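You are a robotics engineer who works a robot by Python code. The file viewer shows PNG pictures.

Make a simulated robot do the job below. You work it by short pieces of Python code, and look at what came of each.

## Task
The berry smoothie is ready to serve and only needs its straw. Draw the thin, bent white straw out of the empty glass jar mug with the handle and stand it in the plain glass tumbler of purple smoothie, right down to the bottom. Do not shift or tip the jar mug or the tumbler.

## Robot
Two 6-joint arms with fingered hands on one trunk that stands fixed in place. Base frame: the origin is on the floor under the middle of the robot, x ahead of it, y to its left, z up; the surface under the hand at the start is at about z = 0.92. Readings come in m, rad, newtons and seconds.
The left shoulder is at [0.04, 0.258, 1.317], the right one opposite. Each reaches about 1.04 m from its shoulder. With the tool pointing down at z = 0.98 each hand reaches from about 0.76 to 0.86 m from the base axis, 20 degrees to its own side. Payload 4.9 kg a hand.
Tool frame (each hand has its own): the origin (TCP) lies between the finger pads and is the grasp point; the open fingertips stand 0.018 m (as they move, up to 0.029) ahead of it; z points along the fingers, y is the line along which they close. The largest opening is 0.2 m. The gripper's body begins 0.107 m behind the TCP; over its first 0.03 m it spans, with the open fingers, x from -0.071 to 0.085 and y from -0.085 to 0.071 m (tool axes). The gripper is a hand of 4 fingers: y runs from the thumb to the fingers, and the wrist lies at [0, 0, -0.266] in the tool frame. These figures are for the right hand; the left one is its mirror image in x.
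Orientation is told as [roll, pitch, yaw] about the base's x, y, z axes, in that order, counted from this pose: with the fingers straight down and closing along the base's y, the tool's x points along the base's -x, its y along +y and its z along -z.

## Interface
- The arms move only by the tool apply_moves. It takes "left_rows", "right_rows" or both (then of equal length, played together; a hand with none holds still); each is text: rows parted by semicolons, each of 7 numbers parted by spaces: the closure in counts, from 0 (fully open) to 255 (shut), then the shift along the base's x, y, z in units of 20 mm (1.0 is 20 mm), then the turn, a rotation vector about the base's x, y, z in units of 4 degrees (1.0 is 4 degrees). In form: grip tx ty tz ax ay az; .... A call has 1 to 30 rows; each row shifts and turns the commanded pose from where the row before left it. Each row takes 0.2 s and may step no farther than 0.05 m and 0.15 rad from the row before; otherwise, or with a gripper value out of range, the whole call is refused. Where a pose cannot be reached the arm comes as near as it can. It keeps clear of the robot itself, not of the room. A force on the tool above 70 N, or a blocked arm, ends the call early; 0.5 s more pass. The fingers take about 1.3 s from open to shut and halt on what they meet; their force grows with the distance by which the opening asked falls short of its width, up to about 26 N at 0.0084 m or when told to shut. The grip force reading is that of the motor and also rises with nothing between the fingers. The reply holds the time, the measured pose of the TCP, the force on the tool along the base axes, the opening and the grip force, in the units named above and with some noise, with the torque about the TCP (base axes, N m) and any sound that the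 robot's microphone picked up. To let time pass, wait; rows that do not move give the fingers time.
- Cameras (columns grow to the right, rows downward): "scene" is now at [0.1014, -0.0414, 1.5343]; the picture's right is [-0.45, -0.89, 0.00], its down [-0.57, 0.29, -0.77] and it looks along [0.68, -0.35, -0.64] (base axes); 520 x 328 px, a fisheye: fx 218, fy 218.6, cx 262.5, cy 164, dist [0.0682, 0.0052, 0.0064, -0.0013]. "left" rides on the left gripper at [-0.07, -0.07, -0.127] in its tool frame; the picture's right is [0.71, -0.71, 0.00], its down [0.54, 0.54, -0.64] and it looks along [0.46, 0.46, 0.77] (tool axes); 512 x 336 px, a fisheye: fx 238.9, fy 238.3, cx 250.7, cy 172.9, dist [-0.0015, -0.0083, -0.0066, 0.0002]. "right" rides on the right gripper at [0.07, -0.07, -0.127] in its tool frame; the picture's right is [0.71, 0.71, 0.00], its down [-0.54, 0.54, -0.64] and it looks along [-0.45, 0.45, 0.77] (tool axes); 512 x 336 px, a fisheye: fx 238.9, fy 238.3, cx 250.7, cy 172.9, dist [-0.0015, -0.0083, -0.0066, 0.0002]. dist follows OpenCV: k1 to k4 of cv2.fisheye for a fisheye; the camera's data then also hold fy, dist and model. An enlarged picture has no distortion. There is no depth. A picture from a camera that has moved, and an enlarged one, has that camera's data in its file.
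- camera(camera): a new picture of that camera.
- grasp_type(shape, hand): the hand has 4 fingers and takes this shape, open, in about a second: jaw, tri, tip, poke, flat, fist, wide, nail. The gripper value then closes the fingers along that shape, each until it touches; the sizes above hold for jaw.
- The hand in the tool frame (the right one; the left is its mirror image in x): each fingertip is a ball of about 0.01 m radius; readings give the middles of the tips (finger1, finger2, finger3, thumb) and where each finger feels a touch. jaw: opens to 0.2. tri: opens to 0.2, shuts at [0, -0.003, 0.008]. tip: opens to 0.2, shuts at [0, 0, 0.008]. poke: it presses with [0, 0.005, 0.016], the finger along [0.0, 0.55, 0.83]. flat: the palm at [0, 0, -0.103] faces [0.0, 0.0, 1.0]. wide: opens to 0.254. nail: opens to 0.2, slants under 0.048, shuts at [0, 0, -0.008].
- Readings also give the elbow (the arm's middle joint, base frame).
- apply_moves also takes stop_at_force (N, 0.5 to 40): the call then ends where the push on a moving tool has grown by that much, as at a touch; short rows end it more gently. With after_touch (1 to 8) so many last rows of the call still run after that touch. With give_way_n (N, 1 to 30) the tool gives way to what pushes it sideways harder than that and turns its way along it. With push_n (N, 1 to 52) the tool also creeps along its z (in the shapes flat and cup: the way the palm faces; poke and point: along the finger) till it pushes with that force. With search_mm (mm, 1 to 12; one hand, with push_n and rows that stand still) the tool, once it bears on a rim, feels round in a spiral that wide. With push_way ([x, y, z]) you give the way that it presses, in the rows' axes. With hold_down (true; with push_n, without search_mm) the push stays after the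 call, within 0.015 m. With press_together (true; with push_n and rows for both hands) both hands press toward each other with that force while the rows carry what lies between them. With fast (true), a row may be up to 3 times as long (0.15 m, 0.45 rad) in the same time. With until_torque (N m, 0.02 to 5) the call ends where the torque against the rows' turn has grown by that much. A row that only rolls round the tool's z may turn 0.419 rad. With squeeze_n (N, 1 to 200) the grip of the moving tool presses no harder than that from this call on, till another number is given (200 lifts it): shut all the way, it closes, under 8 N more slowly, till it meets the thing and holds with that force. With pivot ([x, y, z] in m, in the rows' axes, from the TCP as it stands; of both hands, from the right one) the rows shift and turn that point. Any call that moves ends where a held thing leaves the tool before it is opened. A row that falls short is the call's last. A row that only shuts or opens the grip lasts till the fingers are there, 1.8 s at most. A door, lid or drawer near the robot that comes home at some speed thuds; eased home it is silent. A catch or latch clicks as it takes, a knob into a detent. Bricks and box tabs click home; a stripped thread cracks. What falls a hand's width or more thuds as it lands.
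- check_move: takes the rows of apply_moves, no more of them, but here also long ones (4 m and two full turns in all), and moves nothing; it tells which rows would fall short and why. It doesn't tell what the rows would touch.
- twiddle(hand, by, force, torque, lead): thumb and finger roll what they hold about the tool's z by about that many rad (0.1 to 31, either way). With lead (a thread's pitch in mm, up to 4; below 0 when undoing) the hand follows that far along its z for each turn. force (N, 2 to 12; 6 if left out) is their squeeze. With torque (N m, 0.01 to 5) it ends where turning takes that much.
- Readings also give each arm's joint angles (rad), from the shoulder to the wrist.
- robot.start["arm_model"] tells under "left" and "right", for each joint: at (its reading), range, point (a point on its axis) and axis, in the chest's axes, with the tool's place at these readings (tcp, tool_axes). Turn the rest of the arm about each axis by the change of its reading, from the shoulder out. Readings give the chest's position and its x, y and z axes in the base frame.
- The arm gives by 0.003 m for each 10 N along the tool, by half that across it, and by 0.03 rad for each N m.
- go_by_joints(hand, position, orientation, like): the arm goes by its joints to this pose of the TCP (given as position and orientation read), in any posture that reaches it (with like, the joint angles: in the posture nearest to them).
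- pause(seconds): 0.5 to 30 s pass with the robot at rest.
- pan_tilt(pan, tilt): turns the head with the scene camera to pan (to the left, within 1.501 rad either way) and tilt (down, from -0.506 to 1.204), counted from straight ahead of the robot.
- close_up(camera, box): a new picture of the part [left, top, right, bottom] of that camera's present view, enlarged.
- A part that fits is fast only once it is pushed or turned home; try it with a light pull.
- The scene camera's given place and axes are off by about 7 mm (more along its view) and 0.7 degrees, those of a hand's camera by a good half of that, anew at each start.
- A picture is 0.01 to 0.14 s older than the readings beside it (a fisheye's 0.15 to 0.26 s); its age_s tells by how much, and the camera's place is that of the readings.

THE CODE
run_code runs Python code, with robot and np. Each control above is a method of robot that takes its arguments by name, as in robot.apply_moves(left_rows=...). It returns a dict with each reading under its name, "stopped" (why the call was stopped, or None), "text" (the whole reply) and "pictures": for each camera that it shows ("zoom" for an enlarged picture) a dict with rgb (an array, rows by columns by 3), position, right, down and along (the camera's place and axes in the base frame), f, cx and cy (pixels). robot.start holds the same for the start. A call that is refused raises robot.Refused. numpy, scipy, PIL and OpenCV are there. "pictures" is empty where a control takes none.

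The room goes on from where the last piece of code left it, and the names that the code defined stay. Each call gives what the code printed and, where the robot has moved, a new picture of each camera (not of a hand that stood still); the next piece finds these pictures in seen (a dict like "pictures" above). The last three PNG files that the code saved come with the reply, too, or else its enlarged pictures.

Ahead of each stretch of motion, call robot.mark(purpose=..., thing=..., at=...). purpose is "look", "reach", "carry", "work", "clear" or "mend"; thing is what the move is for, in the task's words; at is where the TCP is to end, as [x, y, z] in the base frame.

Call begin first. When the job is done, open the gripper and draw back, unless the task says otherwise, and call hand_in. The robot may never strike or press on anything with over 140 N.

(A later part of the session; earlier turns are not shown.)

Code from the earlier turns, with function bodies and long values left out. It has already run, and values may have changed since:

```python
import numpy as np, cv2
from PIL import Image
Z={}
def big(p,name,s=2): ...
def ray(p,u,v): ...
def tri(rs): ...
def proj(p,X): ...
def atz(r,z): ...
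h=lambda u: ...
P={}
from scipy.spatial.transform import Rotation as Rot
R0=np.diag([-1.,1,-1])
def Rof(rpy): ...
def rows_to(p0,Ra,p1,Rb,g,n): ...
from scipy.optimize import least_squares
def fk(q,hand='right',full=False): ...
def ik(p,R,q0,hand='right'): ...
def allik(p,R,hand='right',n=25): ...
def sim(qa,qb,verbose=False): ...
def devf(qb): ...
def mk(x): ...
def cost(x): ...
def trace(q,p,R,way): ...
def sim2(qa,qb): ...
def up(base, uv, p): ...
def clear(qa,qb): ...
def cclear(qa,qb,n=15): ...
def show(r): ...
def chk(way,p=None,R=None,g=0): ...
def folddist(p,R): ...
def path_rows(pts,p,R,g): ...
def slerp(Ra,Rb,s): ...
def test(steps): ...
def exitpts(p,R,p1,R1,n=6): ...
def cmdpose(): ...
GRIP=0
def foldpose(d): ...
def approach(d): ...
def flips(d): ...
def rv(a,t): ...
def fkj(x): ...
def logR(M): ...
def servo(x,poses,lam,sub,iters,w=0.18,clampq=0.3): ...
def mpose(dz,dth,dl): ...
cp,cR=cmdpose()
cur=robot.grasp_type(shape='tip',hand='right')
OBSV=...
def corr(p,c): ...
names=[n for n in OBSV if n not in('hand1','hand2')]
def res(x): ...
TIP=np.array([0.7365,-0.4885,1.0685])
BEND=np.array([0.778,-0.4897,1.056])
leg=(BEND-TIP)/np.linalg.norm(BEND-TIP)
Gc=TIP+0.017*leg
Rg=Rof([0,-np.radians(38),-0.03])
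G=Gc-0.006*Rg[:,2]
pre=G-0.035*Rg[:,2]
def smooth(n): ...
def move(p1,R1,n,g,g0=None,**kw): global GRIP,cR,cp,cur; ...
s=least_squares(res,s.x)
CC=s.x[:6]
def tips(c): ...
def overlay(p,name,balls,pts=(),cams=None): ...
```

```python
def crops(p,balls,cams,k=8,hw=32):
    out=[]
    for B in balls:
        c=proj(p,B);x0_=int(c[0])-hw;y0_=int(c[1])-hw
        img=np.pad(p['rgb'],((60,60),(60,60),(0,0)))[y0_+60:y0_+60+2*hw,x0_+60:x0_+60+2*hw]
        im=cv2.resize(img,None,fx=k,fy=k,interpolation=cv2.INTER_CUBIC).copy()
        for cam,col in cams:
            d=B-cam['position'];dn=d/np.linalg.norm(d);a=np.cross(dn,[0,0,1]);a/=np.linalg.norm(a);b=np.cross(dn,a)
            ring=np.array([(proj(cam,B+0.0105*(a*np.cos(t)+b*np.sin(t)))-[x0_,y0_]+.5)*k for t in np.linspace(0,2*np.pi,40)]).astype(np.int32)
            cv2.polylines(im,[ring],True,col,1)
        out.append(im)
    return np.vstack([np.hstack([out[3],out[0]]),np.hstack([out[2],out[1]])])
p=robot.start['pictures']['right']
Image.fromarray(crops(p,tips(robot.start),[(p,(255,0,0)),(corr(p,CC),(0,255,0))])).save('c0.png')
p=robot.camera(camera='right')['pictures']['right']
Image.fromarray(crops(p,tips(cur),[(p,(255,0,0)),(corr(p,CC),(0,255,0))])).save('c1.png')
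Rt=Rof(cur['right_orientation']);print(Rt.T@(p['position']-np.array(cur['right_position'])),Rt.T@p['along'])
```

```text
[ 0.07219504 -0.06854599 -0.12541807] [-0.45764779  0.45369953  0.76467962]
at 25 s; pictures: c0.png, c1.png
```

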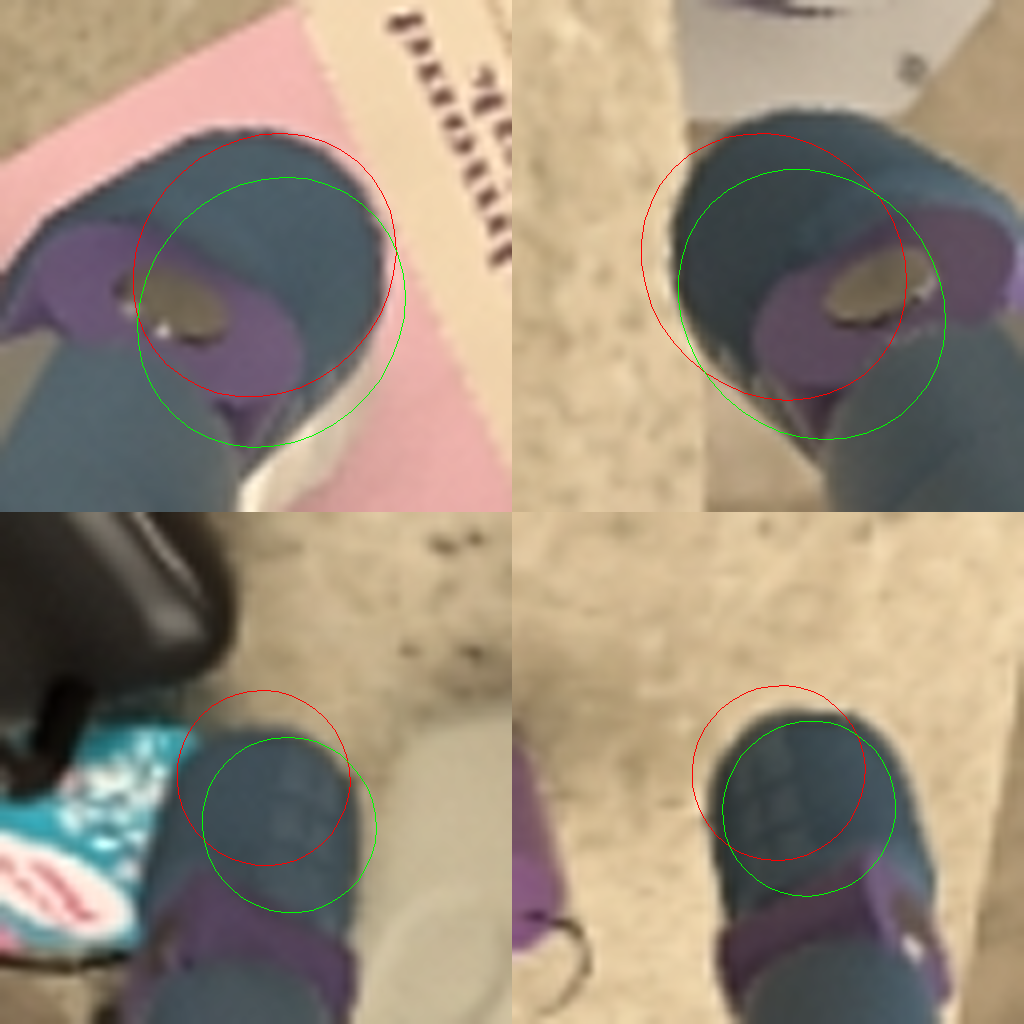

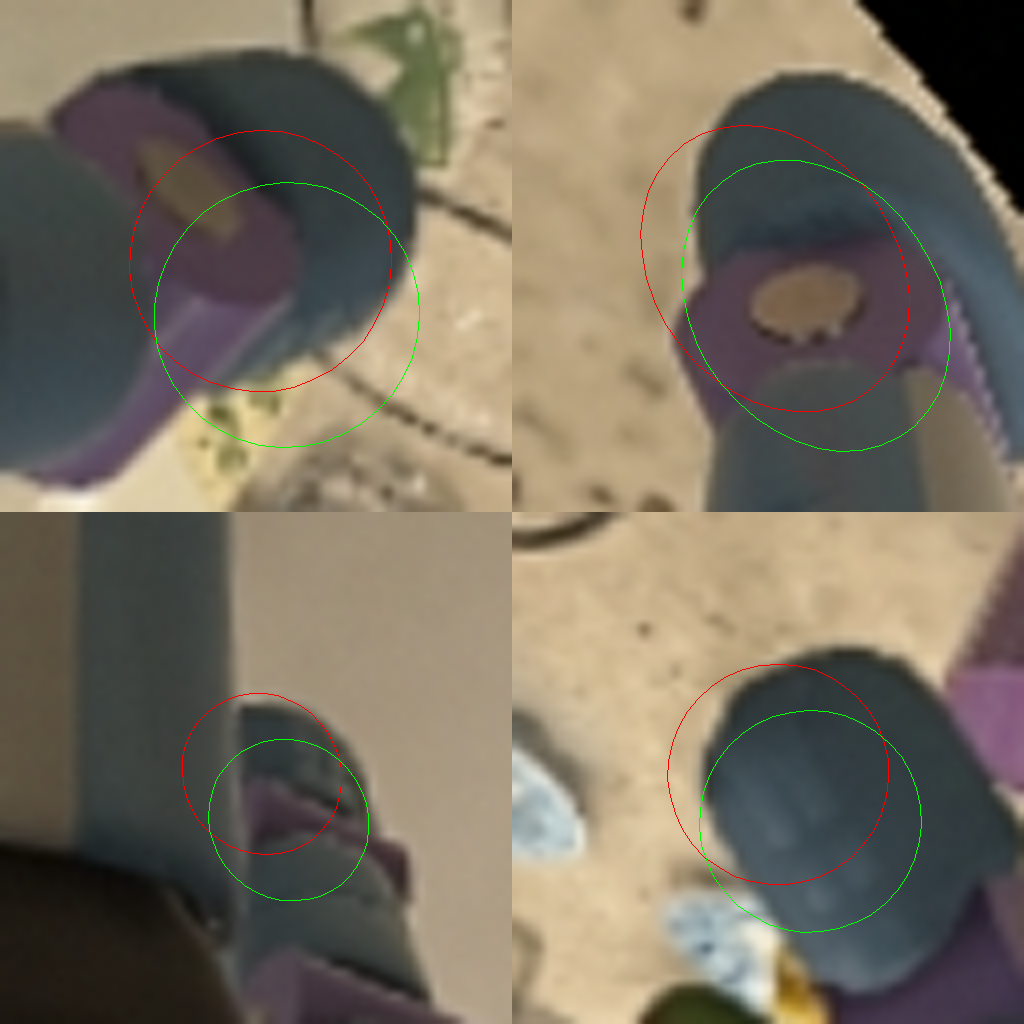

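```python
p0_=robot.start['pictures']['right'];B0=tips(robot.start)
FO=[(B0[3],(-8,-3)),(B0[0],(28,-15)),(B0[2],(8,36)),(B0[1],(22,24))]
FO=[(B,proj(p0_,B)+np.array(o)/8) for B,o in FO]
def res2(x):
    out=[res(x)]
    for B,uv in FO:
        o,d=ray(corr(p0_,x[:6]),*uv);out.append(np.cross(B-o,d)/0.0008)
    return np.concatenate(out)
s=least_squares(res2,s.x);CC=s.x[:6];print(CC.round(4),s.cost)
for i,n in enumerate(names): P[n]=s.x[6+3*i:9+3*i];print(n,P[n].round(4))
MB=np.array([p0_['right'],p0_['down'],p0_['along']]).T;MB=Rof(robot.start['right_orientation']).T@MB
def toolpose(p):
    B=np.array([p['right'],p['down'],p['along']]).T;R=B@MB.T;u,_,v=np.linalg.svd(R);R=u@v
    return p['position']-R@np.array([0.07,-0.07,-0.127]),R
tp,tR=toolpose(Z['r10']);print('tool',tp.round(4),Rot.from_matrix(tR@R0.T).as_euler('xyz').round(4),'aim',cp.round(4))
# put the points on the rays of the newest view
L={}
for n in ('tip','bend','foot'):
    o,d=ray(corr(Z['r10'],CC),*[h(v) for v in OBSV[n]['r10']]);L[n]=o+d*((P[n]-o)@d);print(n,L[n].round(4),(tR.T@(L[n]-tp)).round(4))
leg=(L['bend']-L['tip']);print(np.linalg.norm(leg));leg/=np.linalg.norm(leg)
Gc=L['tip']+0.017*leg;print(Gc,tR.T@(Gc-tp))
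overlay(Z['r11'],'ov.png',tp+np.array(cur['right_fingertips'])@tR.T,[Gc,tp+0.008*tR[:,2]])
```

```text
[ 0.0059 -0.0027  0.0068 -0.0009 -0.0011  0.0036] 31.651521003376185
tip [ 0.7375 -0.4871  1.0684]
bend [ 0.7786 -0.4884  1.0556]
foot [ 0.8443 -0.4888  0.9217]
rim [ 0.8031 -0.4913  1.0502]
trim [ 0.8764 -0.2895  1.0022]
tool [ 0.7281 -0.4867  1.0948] [ 0.002  -0.672  -0.0331] aim [ 0.7275 -0.4882  1.0959]
tip [ 0.7374 -0.4875  1.0679] [ 0.0095 -0.0006  0.0268]
bend [ 0.7784 -0.4887  1.0551] [-0.0147 -0.0004  0.0624]
foot [ 0.8454 -0.4896  0.9227] [0.0153 0.0005 0.2077]
0.042984000258650346
[ 0.75359743 -0.48797875  1.06282103] [-6.81764606e-05 -5.16090184e-04  4.09120306e-02]
at 25 s; pictures: ov.png
```

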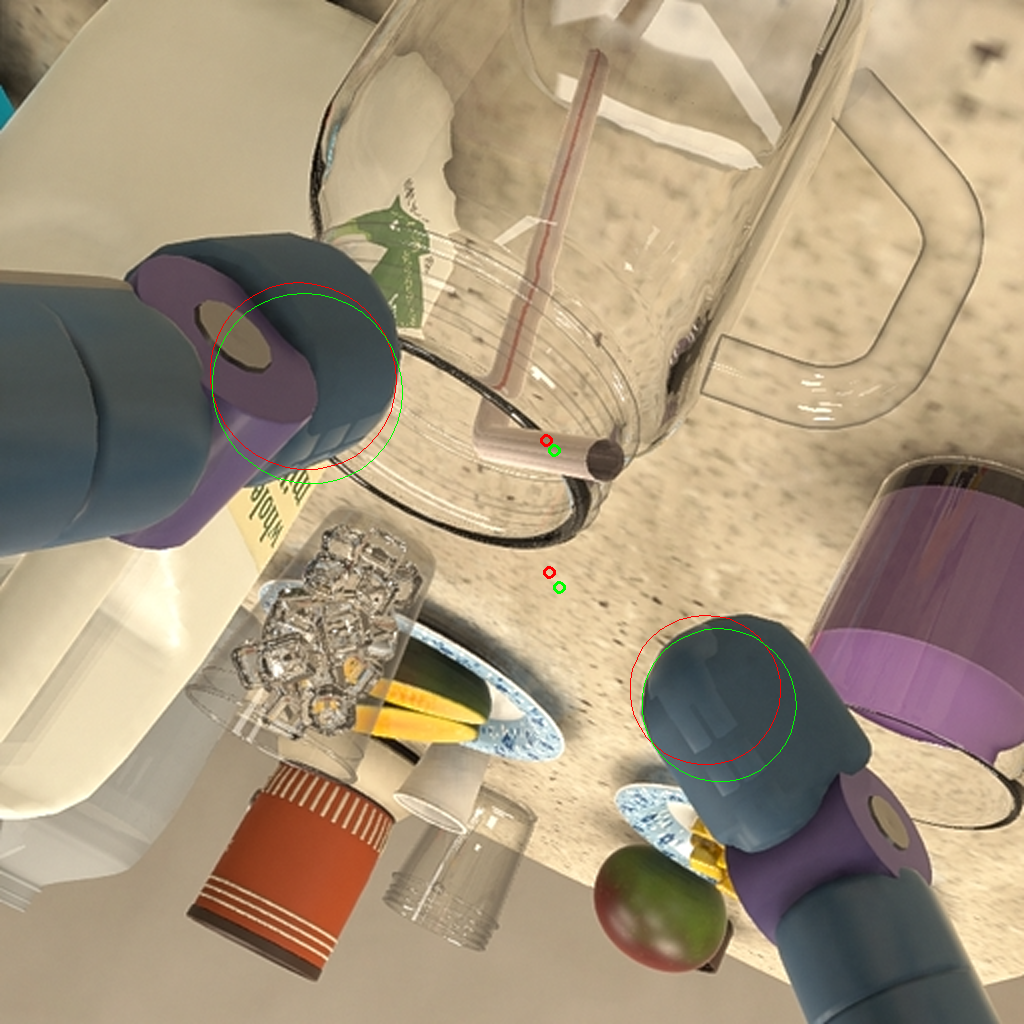

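```python
G=cp+tR@np.array([0,-0.0005,0.034])
robot.mark(purpose='reach',thing='bent white straw in the jar mug',at=[float(v) for v in G])
move(G,Rg,6,236,g0=215,squeeze_n=4)
Z['r12']=robot.close_up(camera='right',box=[190,95,310,215])['pictures']['zoom']
tp,tR=toolpose(Z['r12']);print(tp,tR.T@(Gc-tp))
overlay(Z['r12'],'ov.png',tp+np.array(cur['right_fingertips'])@tR.T,[Gc,tp+0.008*tR[:,2]],cams=[(corr(Z['r12'],CC),(0,255,0))])
Z['s12']=robot.close_up(camera='scene',box=[260,115,304,159])['pictures']['zoom'];big(Z['s12'],'s12.png')
```

```text
stopped None
time_s 27.0
right_position [0.7483, -0.489, 1.0697]
right_orientation [0.001, -0.672, -0.029]
right_ft_force [-0.2, 0.1, -0.3]
right_wrist_torque [-0.01, -0.02, 0.01]
right_gripper_width 0.0188
right_gripper_force 4.2
right_fingertips [[0.1363, -0.0003, -0.0048], [0.0004, 0.0137, 0.0043], [-0.1336, -0.0007, -0.0033], [0.0003, -0.0163, 0.0074]]
right_joint angles [0.588, 0.595, 0.0, 1.578, 1.138, -1.801, -0.979]
[]
["right joints allow a turn about the tool's z of: [3.84, -1.92]"] aim [ 0.7487 -0.4893  1.0693]
[ 0.74916657 -0.48818122  1.06907231] [0.00042035 0.00035211 0.00764535]
at 27 s; pictures: scene, right, ov.png, s12.png
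```

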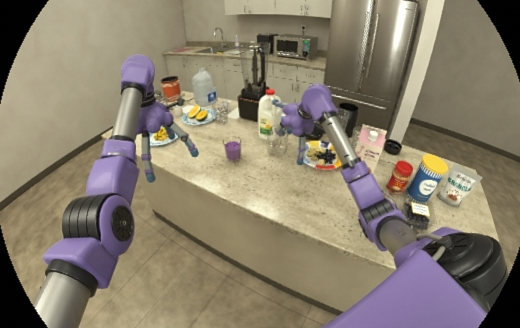

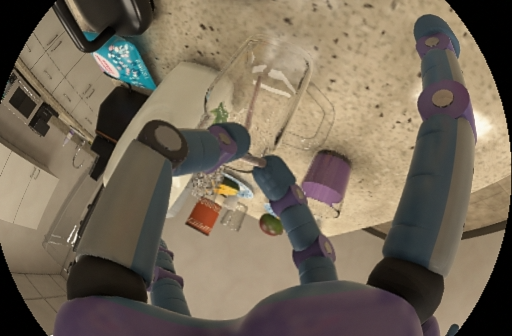

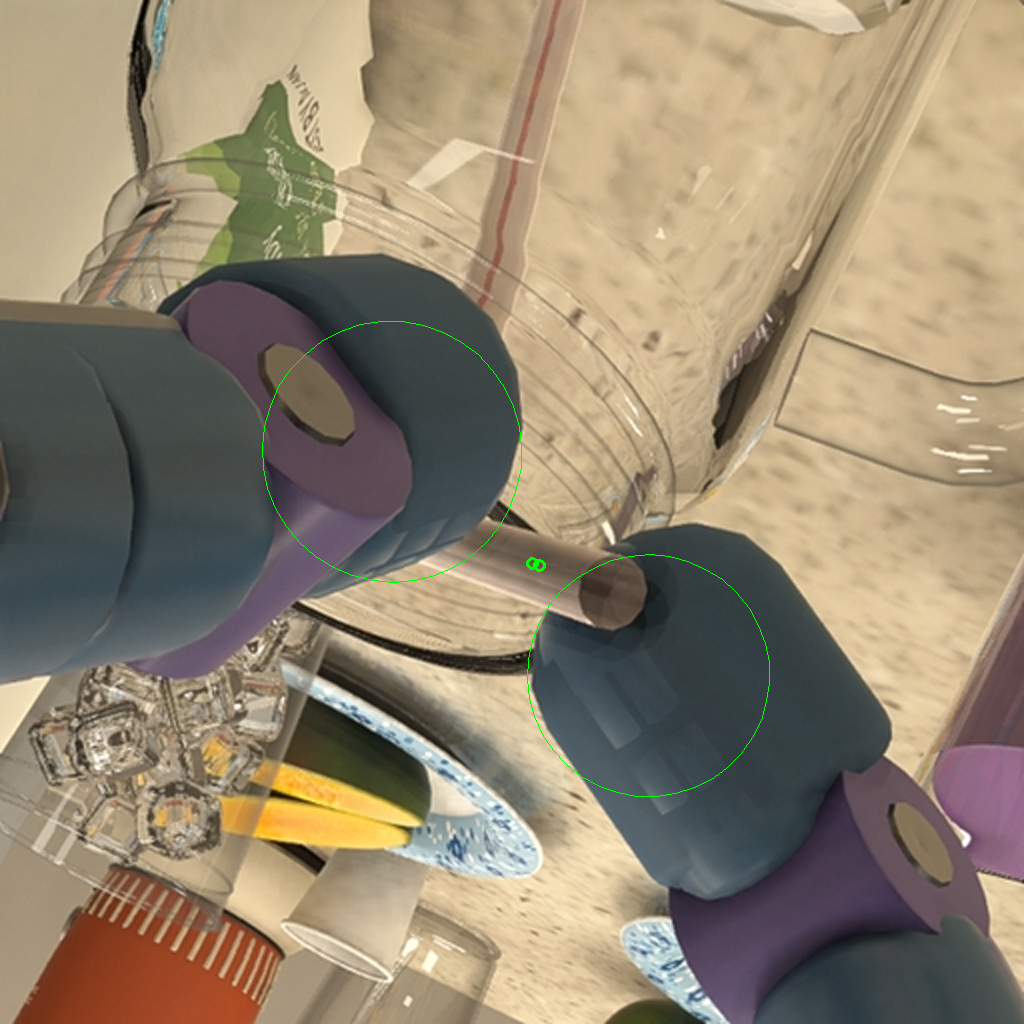

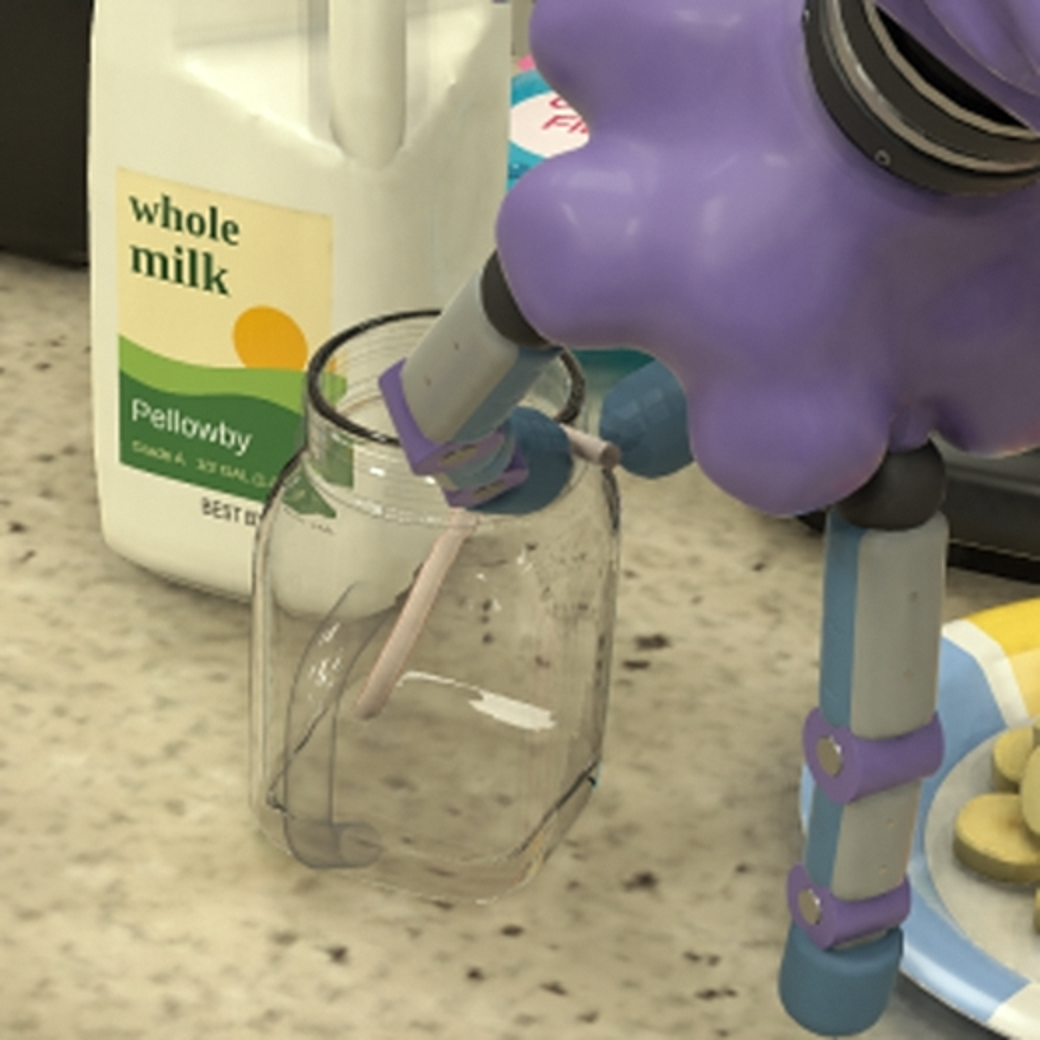

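```python
d=Rg[:,2]*0.0012
robot.mark(purpose='reach',thing='bent white straw in the jar mug',at=[float(v) for v in cp+d])
cur=robot.apply_moves(right_rows='240 %.4f %.4f %.4f 0 0 0;255 0 0 0 0 0 0;255 0 0 0 0 0 0'%tuple(d/0.02),squeeze_n=5);cp=cp+d;GRIP=255
show(cur);print([l for l in cur['text'].split('\n') if l.startswith('right ') or 'feel' in l])
Z['r13']=robot.close_up(camera='right',box=[190,55,330,215])['pictures']['zoom'];big(Z['r13'],'r13.png')
Z['s13']=robot.close_up(camera='scene',box=[260,115,304,159])['pictures']['zoom'];big(Z['s13'],'s13.png')
```

```text
stopped None
time_s 28.7
right_position [0.7484, -0.489, 1.0684]
right_orientation [0.001, -0.672, -0.029]
right_ft_force [-0.3, 0.3, 0.6]
right_wrist_torque [0.03, 0.01, -0.01]
right_gripper_width 0.0005
right_gripper_force 5.0
right_fingertips [[0.1328, -0.0003, -0.0023], [0.0002, 0.0106, 0.0081], [-0.1334, -0.0007, -0.003], [0.0002, -0.0107, 0.0081]]
right_joint angles [0.585, 0.595, 0.0, 1.578, 1.136, -1.798, -0.981]
['right_touch: [-, [-0.0008, 0.0038, 0.0086], -, [-0.0013, -0.0032, 0.0086]]']
["right joints allow a turn about the tool's z of: [3.84, -1.92]"]
at 29 s; pictures: scene, right, r13.png, s13.png
```

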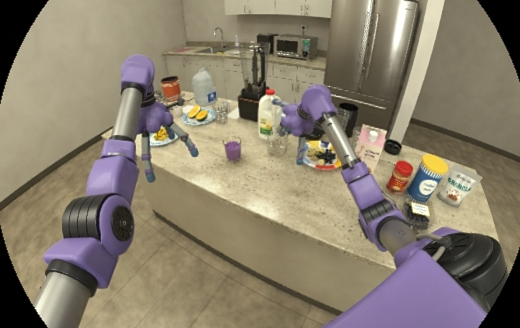

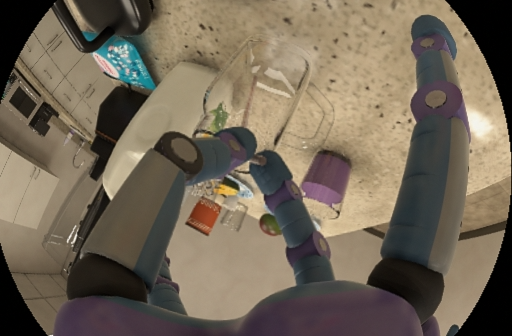

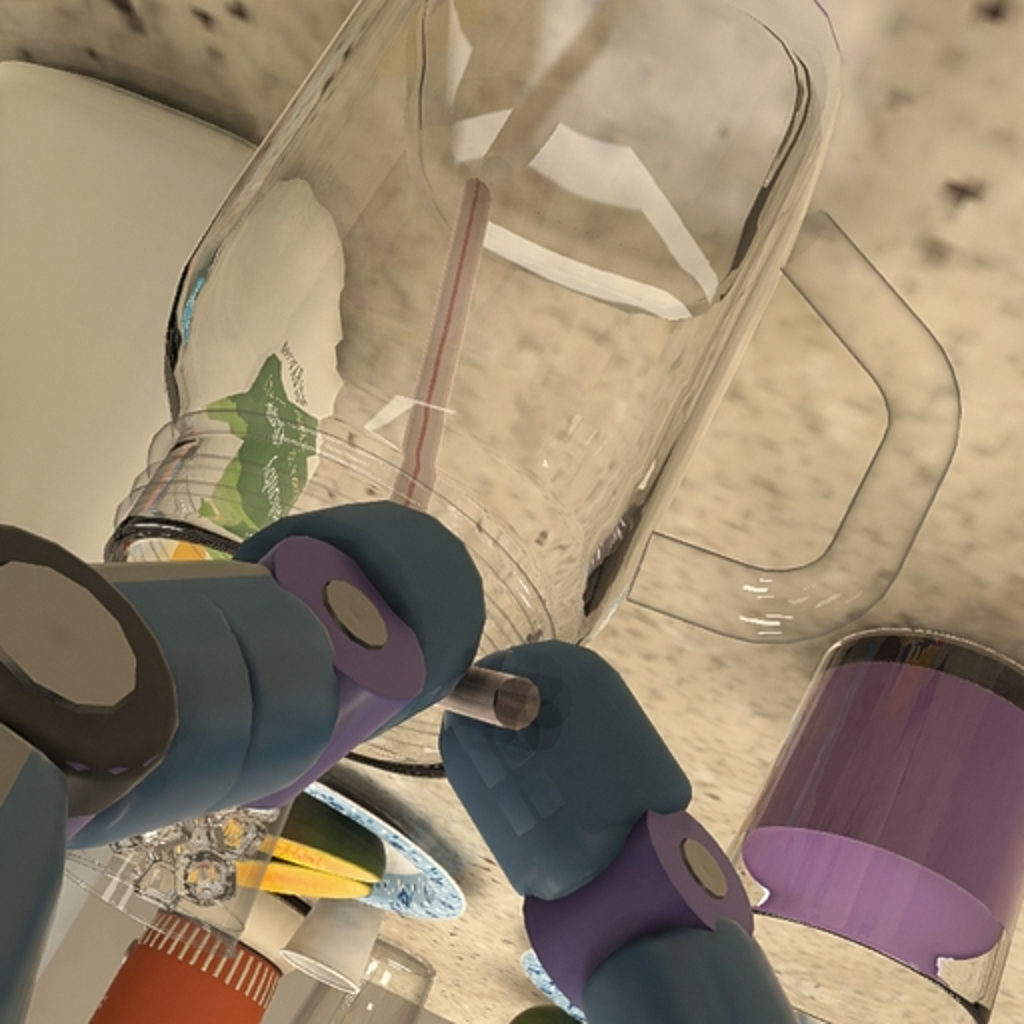

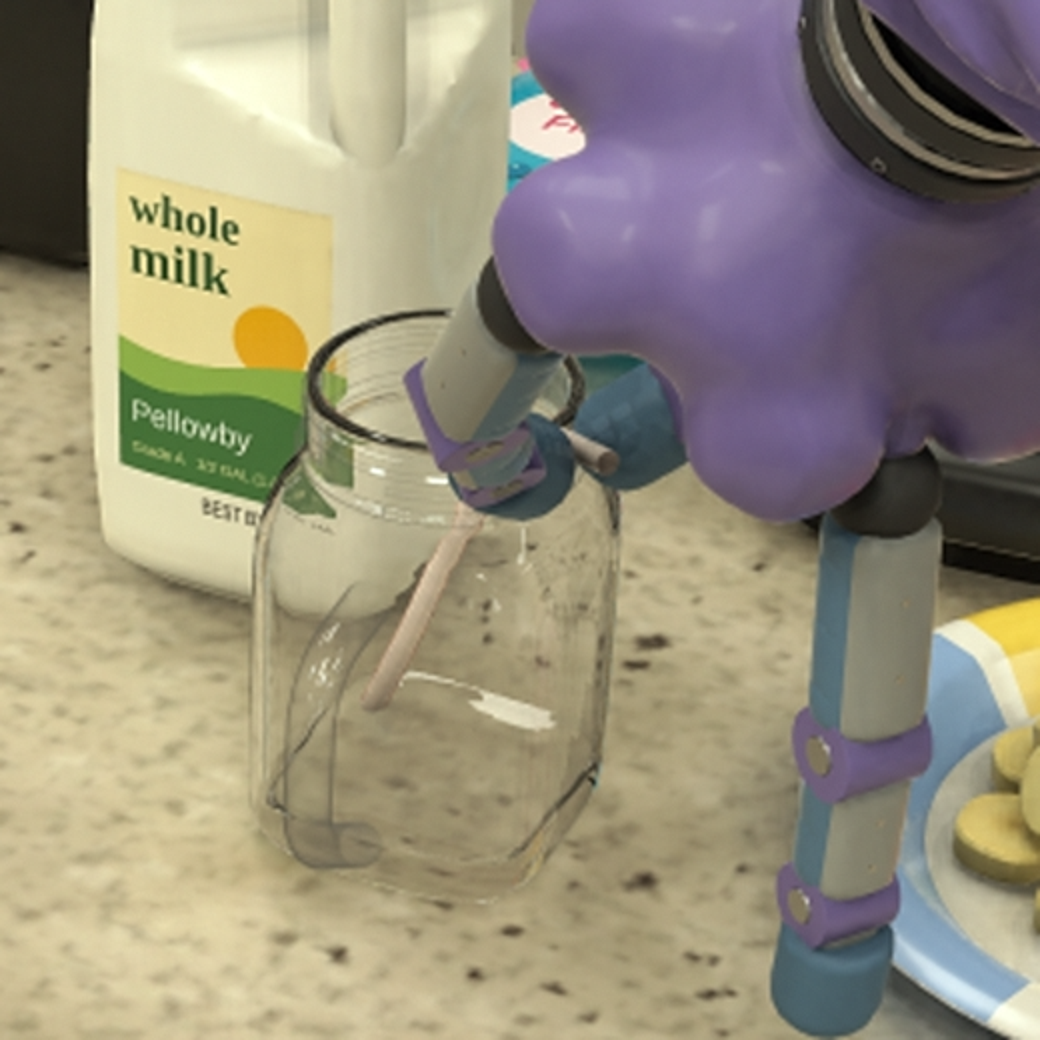

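```python
top=cp+np.array([-0.048,0,0.155])
robot.mark(purpose='carry',thing='bent white straw, out of the jar mug',at=[float(v) for v in top])
move(top,Rg,13,255)
Z['r14']=robot.close_up(camera='right',box=[190,30,340,200])['pictures']['zoom'];big(Z['r14'],'r14.png')
Z['s14']=robot.close_up(camera='scene',box=[245,85,325,165])['pictures']['zoom'];big(Z['s14'],'s14.png')
```

```text
stopped None
time_s 31.6
right_position [0.7011, -0.4882, 1.2224]
right_orientation [0.001, -0.674, -0.031]
right_ft_force [0.1, 0.2, 0.5]
right_wrist_torque [-0.02, -0.03, -0.03]
right_gripper_width 0.0006
right_gripper_force 5.4
right_fingertips [[0.1212, -0.0002, 0.0042], [0.0002, 0.0106, 0.0081], [-0.121, -0.0002, 0.0037], [0.0002, -0.0107, 0.0081]]
right_joint angles [0.785, 0.696, 0.0, 1.707, 1.494, -2.243, -0.66]
['right_touch: [-, [-0.0012, 0.0037, 0.0081], -, [-0.0004, -0.0029, 0.0079]]']
["right joints allow a turn about the tool's z of: [3.665, -2.269]"] aim [ 0.7014 -0.4894  1.2234]
at 32 s; pictures: scene, right, r14.png, s14.png
```

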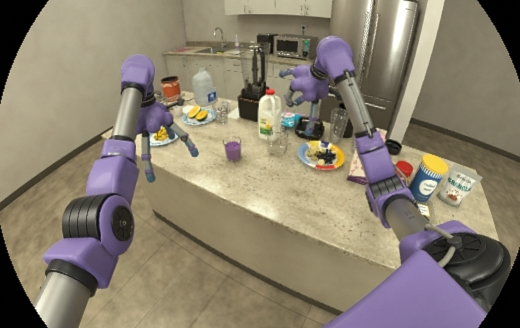

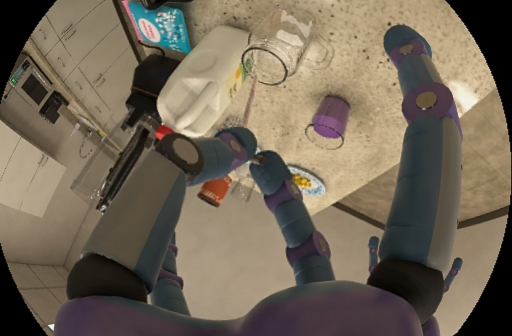

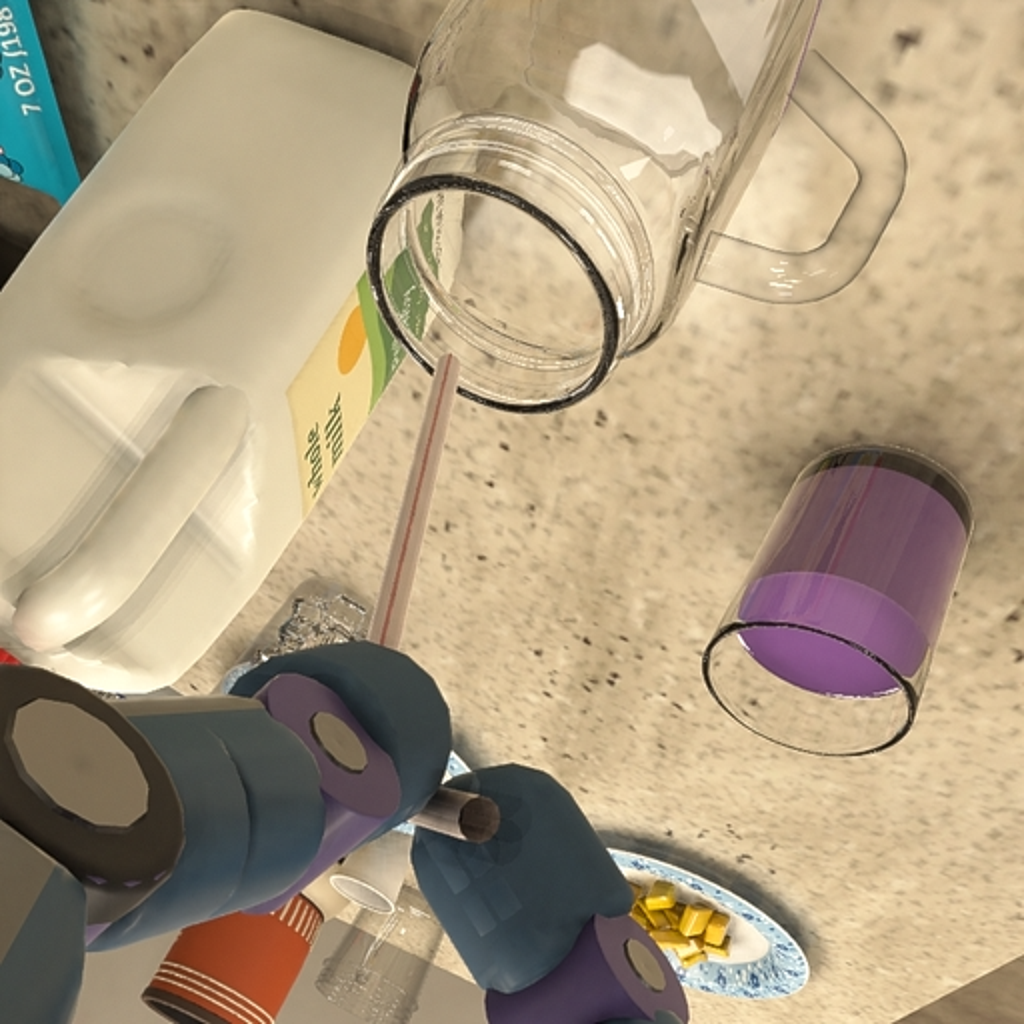

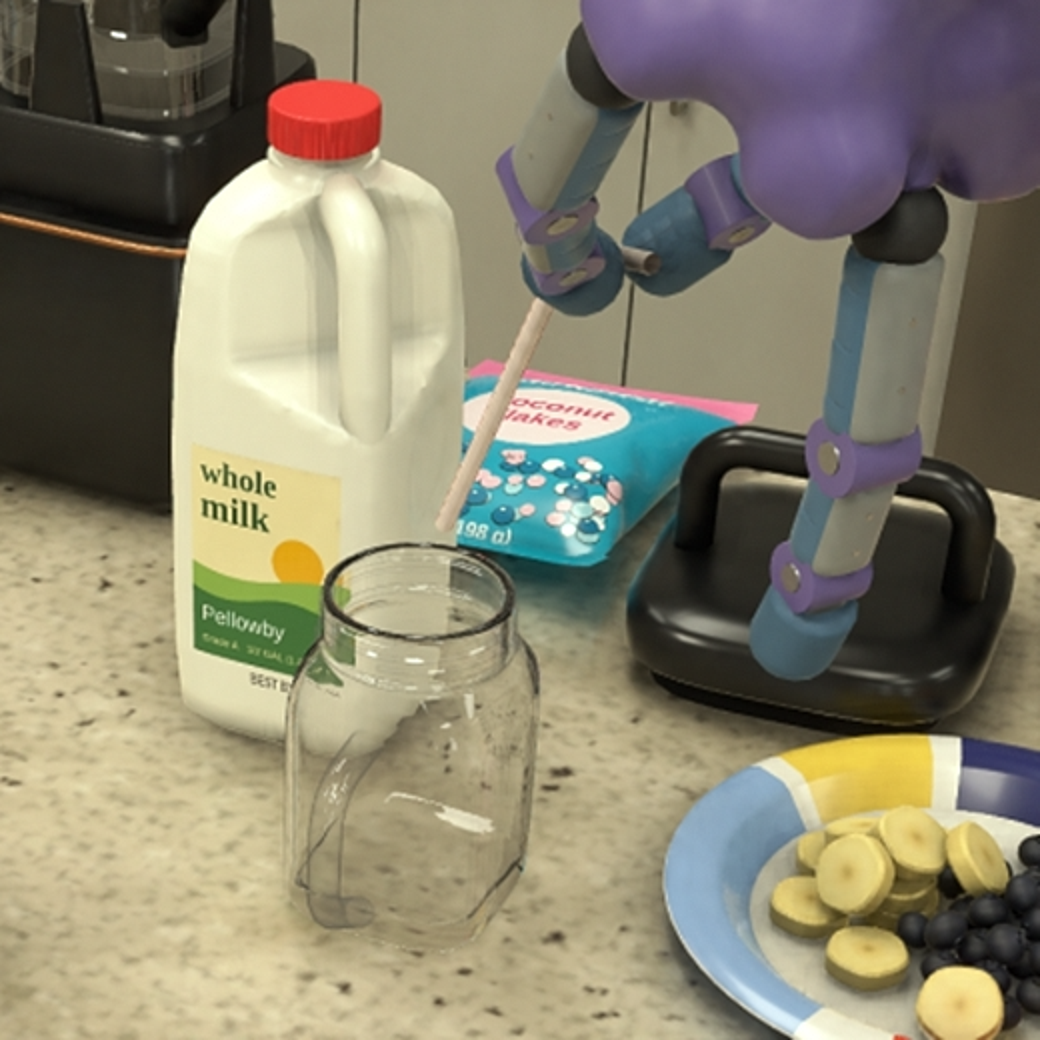

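```python
OBSV['rim']['r14']=(495,293);OBSV['trim']['r14']=(811,688)
s=least_squares(res2,s.x);CC=s.x[:6];print(CC.round(4),s.cost)
for i,n in enumerate(names): P[n]=s.x[6+3*i:9+3*i];print(n,P[n].round(4))
# scene camera correction from the known points
SO=[('s1',(648,402),'tip'),('s1',(553,366),'bend'),('s1',(417,668),'foot'),('s1',(490,331),'rim'),('s2',(497,407),'trim')]
def rs_(c):
    out=[c[:3]/0.008,c[3:]/0.005]
    for k,(u,v),n in SO:
        o,d=ray(corr(Z[k],c),h(u),h(v));out.append(np.cross(P[n]-o,d)/0.001)
    return np.concatenate(out)
ss=least_squares(rs_,np.zeros(6));CS=ss.x;print('scene',CS.round(4),ss.cost)
print('rim seen now',proj(corr(Z['s14'],CS),P['rim'])*2,(419,591))
tp,tR=toolpose(Z['r14'])
X,e=tri([ray(corr(Z['r14'],CC),h(449),h(358)),ray(corr(Z['s14'],CS),h(444),h(526))]);FOOT_T=tR.T@(X-tp);print('foot',X.round(4),e,FOOT_T.round(4))
X2,e=tri([ray(corr(Z['r14'],CC),h(480),h(819)),ray(corr(Z['s14'],CS),h(650),h(263))]);print('tip',X2.round(4),e,(tR.T@(X2-tp)).round(4),np.linalg.norm(X2-X),np.linalg.norm(P['tip']-P['foot']))
# tumbler circles
def circ(cam,c,r,z): return np.array([proj(cam,[c[0]+r*np.cos(t),c[1]+r*np.sin(t),z])*2+.5 for t in np.linspace(0,2*np.pi,200)])
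E={'r8':[(146,705),(300,620),(685,835),(545,941),(450,655),(270,865)],'r2':[(246,757),(717,725),(520,617),(455,876)],'r14':[(702,665),(918,710),(765,621),(845,755)],'s2':[(332,418),(662,398),(520,317),(480,497)]}
def cam_(k): return corr(Z[k],CS if k[0]=='s' else CC)
def rr(x):
    out=[]
    for k,l in E.items():
        for u,v in l:
            Y=atz(ray(cam_(k),h(u),h(v)),x[2]);out.append(np.hypot(*(Y[:2]-x[:2]))-x[3])
    return out
t=least_squares(rr,[0.876,-0.29,1.002,0.037]);print('tumbler',t.x.round(4),np.abs(t.fun).max())
TCc=t.x
for k,uv,r_ in (('r8',(560,138),0.036),('r8',(520,196),0.034),('r2',(420,203),0.036),('r2',(440,251),0.034),('s2',(520,779),0.036),('s2',(515,748),0.034)):
    zs=np.linspace(0.88,0.96,161);ry=ray(cam_(k),h(uv[0]),h(uv[1]));e=[abs(np.hypot(*(atz(ry,z)[:2]-TCc[:2]))-r_) for z in zs];print(k,uv,zs[int(np.argmin(e))])
```

```text
[ 0.0057 -0.0025  0.0069 -0.0009 -0.0011  0.0036] 32.75191212637794
tip [ 0.7375 -0.487   1.0684]
bend [ 0.7786 -0.4884  1.0556]
foot [ 0.8443 -0.4888  0.9217]
rim [ 0.8054 -0.491   1.0491]
trim [ 0.8777 -0.2884  1.0015]
scene [ 0.0023 -0.0012  0.0031  0.0061 -0.0037 -0.0145] 22.92319592796206
rim seen now [431.07869766 591.70684082] (419, 591)
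foot [ 0.8037 -0.4934  1.0763] [0.0002, 0.0002] [ 0.0114 -0.0018  0.1772]
tip [ 0.6929 -0.4889  1.2184] [0.0002, 0.0002] [ 0.0099 -0.0005 -0.0031] 0.1803234808117529 0.18144685281762996
tumbler [ 0.8765 -0.2897  1.0052  0.0403] 0.0029384958474667627
r8 (560, 138) 0.9145
r8 (520, 196) 0.9239999999999999
r2 (420, 203) 0.9125
r2 (440, 251) 0.9225
s2 (520, 779) 0.912
s2 (515, 748) 0.9205
at 32 s; pictures: none, as the robot has not moved
```

```python
TCx=np.array([0.877,-0.289]);FOOT_T=np.array([0.0114,-0.0012,0.1778])
off=tp-cp;print('offset',off)
Rp=Rof([0,-np.radians(42),-0.03]);dR=tR@cR.T
foot1=np.array([TCx[0]-0.012,TCx[1],1.024])
p1=foot1-dR@Rp@FOOT_T-off
ss_=smooth(14)
pts=[(cp+(p1-cp)*np.array([s,s,s**2.5]),slerp(cR,Rp,s)) for s in ss_]
for p_,R_ in pts[::2]: print((p_+dR@R_@FOOT_T).round(3))
rows=';'.join(path_rows(pts,cp,cR,255))
t=robot.check_move(right_rows=rows)['text'];print(t)
if t.startswith('every'):
    robot.mark(purpose='carry',thing='bent white straw, to the tumbler of smoothie',at=[float(v) for v in p1])
    cur=robot.apply_moves(right_rows=rows);cp,cR=p1,Rp;show(cur)
    Z['r15']=robot.close_up(camera='right',box=[190,25,330,185])['pictures']['zoom'];big(Z['r15'],'r15.png')
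    Z['s15']=robot.close_up(camera='scene',box=[200,90,280,170])['pictures']['zoom'];big(Z['s15'],'s15.png')
```

```text
offset [ 0.00113409  0.00070154 -0.00115674]
[ 0.804 -0.491  1.077]
[ 0.81  -0.47   1.078]
[ 0.821 -0.434  1.076]
[ 0.833 -0.392  1.07 ]
[ 0.846 -0.349  1.057]
[ 0.857 -0.314  1.04 ]
[ 0.863 -0.293  1.027]
every row is in reach
right fingertips at the last pose, as now bent (base frame): [[0.666, -0.282, 1.079], [0.759, -0.274, 1.158], [0.845, -0.288, 1.243], [0.758, -0.295, 1.158]]
stopped None
time_s 34.7
right_position [0.7531, -0.2856, 1.164]
right_orientation [-0.002, -0.739, -0.028]
right_ft_force [0.0, 0.6, -0.2]
right_wrist_torque [0.0, -0.02, 0.02]
right_gripper_width 0.0006
right_gripper_force 5.2
right_fingertips [[0.1212, -0.0002, 0.0042], [0.0002, 0.0106, 0.0081], [-0.121, -0.0002, 0.0037], [0.0002, -0.0107, 0.0081]]
right_joint angles [0.726, 0.066, 0.0, 1.78, 0.827, -2.208, -0.759]
['right_touch: [-, [-0.0012, 0.0024, 0.0078], -, [-0.0007, -0.0036, 0.0075]]']
at 35 s; pictures: scene, right, r15.png, s15.png
```

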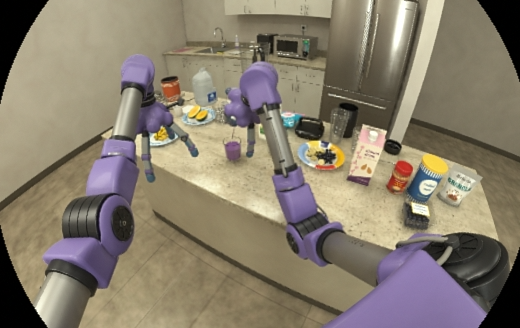

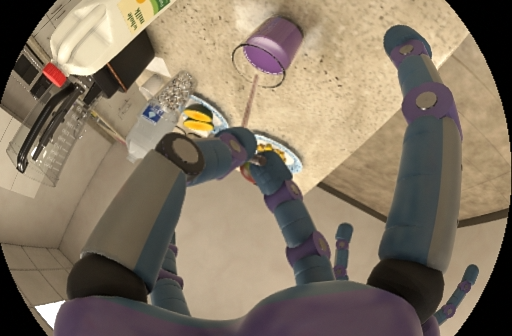

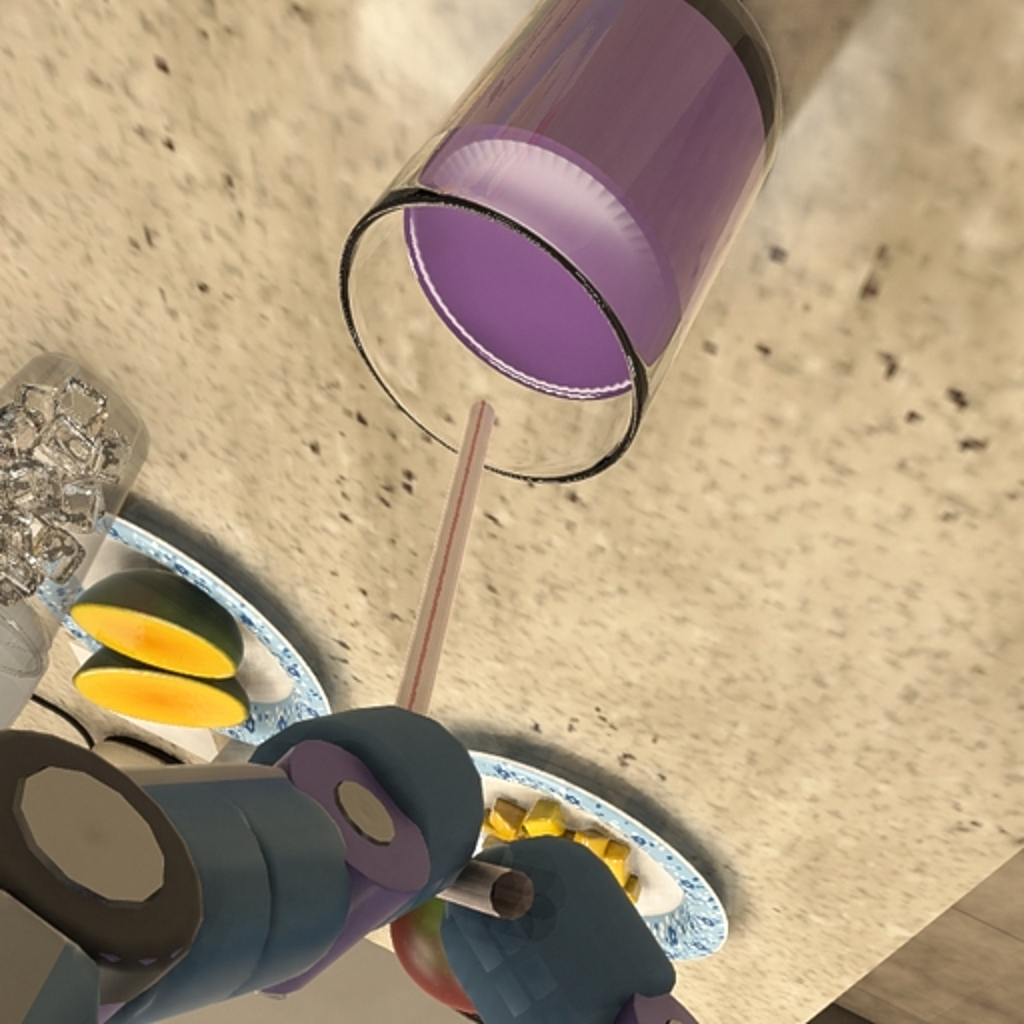

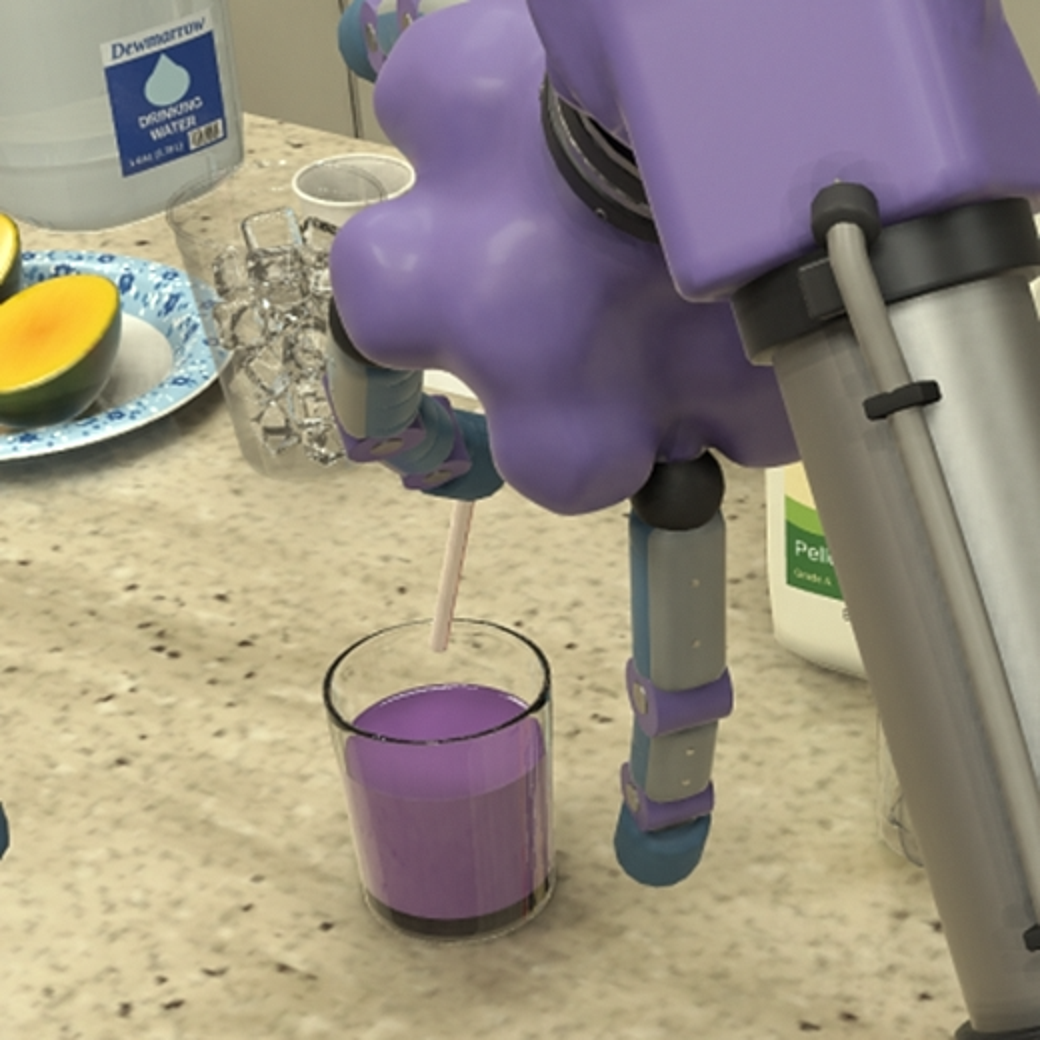

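```python
a=corr(Z['r15'],CC);b=corr(Z['s15'],CS)
Xf,e1=tri([ray(a,h(483),h(405)),ray(b,h(439),h(648))]);Xr,e2=tri([ray(a,h(494),h(336)),ray(b,h(438),h(681))])
tp,tR=toolpose(Z['r15'])
print('foot',Xf.round(4),e1,'model',(tp+tR@FOOT_T).round(4),'rim',Xr.round(4),e2)
E['r15']=[(338,285),(649,388),(420,188),(550,483),(560,250),(400,413)]
E['s15']=[(323,689),(552,672),(455,618),(425,744)]
t=least_squares(rr,t.x if hasattr(t,'x') else TCc);print(t.x.round(4),t.fun.round(4))
print(proj(a,tp+tR@FOOT_T)*2)
BEND_T=np.array([-0.0141,-0.0003,0.0290])
ax=tR@(BEND_T-FOOT_T);print(np.linalg.norm(ax));ax/=np.linalg.norm(ax);print(ax,np.degrees(np.arccos(ax[2])))
```

```text
foot [ 0.8671 -0.2888  1.0237] [0.0009, 0.0009] model [ 0.8655 -0.2888  1.0266] rim [ 0.8816 -0.2921  0.9985] [0.0006, 0.0006]
[ 0.8767 -0.29    1.0052  0.0406] [-0.0004 -0.0016 -0.      0.0013 -0.0033  0.002   0.0006 -0.0015  0.0004
 -0.0033  0.0008 -0.0001 -0.0004 -0.0001  0.      0.001  -0.0027  0.0019
  0.0028 -0.0008  0.0019 -0.001  -0.0016  0.0035 -0.0001  0.0009 -0.0025
  0.0022]
[482.50413266 407.85124693]
0.15097185168103355
[-0.53854959  0.02375829  0.8422588 ] 32.62058273521434
at 35 s; pictures: none, as the robot has not moved
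```

```python
p2=cp+np.array([0.0325,-0.002,-0.104])
robot.mark(purpose='carry',thing='bent white straw, down to the bottom of the tumbler',at=[float(v) for v in p2])
move(p2,Rp,14,255)
Z['r16']=robot.close_up(camera='right',box=[190,25,330,185])['pictures']['zoom']
a=corr(Z['r16'],CC);tp,tR=toolpose(Z['r16']);print('foot model',tp+tR@FOOT_T)
overlay(Z['r16'],'ov.png',[],[tp+tR@(FOOT_T+(BEND_T-FOOT_T)*s) for s in (0,0.2,0.4,0.5,0.6,0.7)],cams=[(a,(0,255,0))])
Z['s16']=robot.close_up(camera='scene',box=[208,118,262,172])['pictures']['zoom'];big(Z['s16'],'s16.png')
```

```text
stopped None
time_s 37.9
right_position [0.7851, -0.2883, 1.0597]
right_orientation [-0.001, -0.739, -0.031]
right_ft_force [-0.9, 0.7, 0.7]
right_wrist_torque [-0.01, 0.01, -0.02]
right_gripper_width 0.0006
right_gripper_force 4.9
right_fingertips [[0.1212, -0.0002, 0.0042], [0.0002, 0.0106, 0.0081], [-0.121, -0.0002, 0.0037], [0.0002, -0.0107, 0.0081]]
right_joint angles [0.604, 0.065, 0.0, 1.656, 0.625, -1.843, -0.96]
['right_touch: [-, [-0.0003, 0.0037, 0.008], -, [-0.001, -0.0022, 0.0084]]']
["right joints allow a turn about the tool's z of: [3.84, -1.92]"] aim [ 0.7849 -0.2872  1.06  ]
foot model [ 0.89694062 -0.29007221  0.92186176]
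at 38 s; pictures: scene, right, ov.png, s16.png
```

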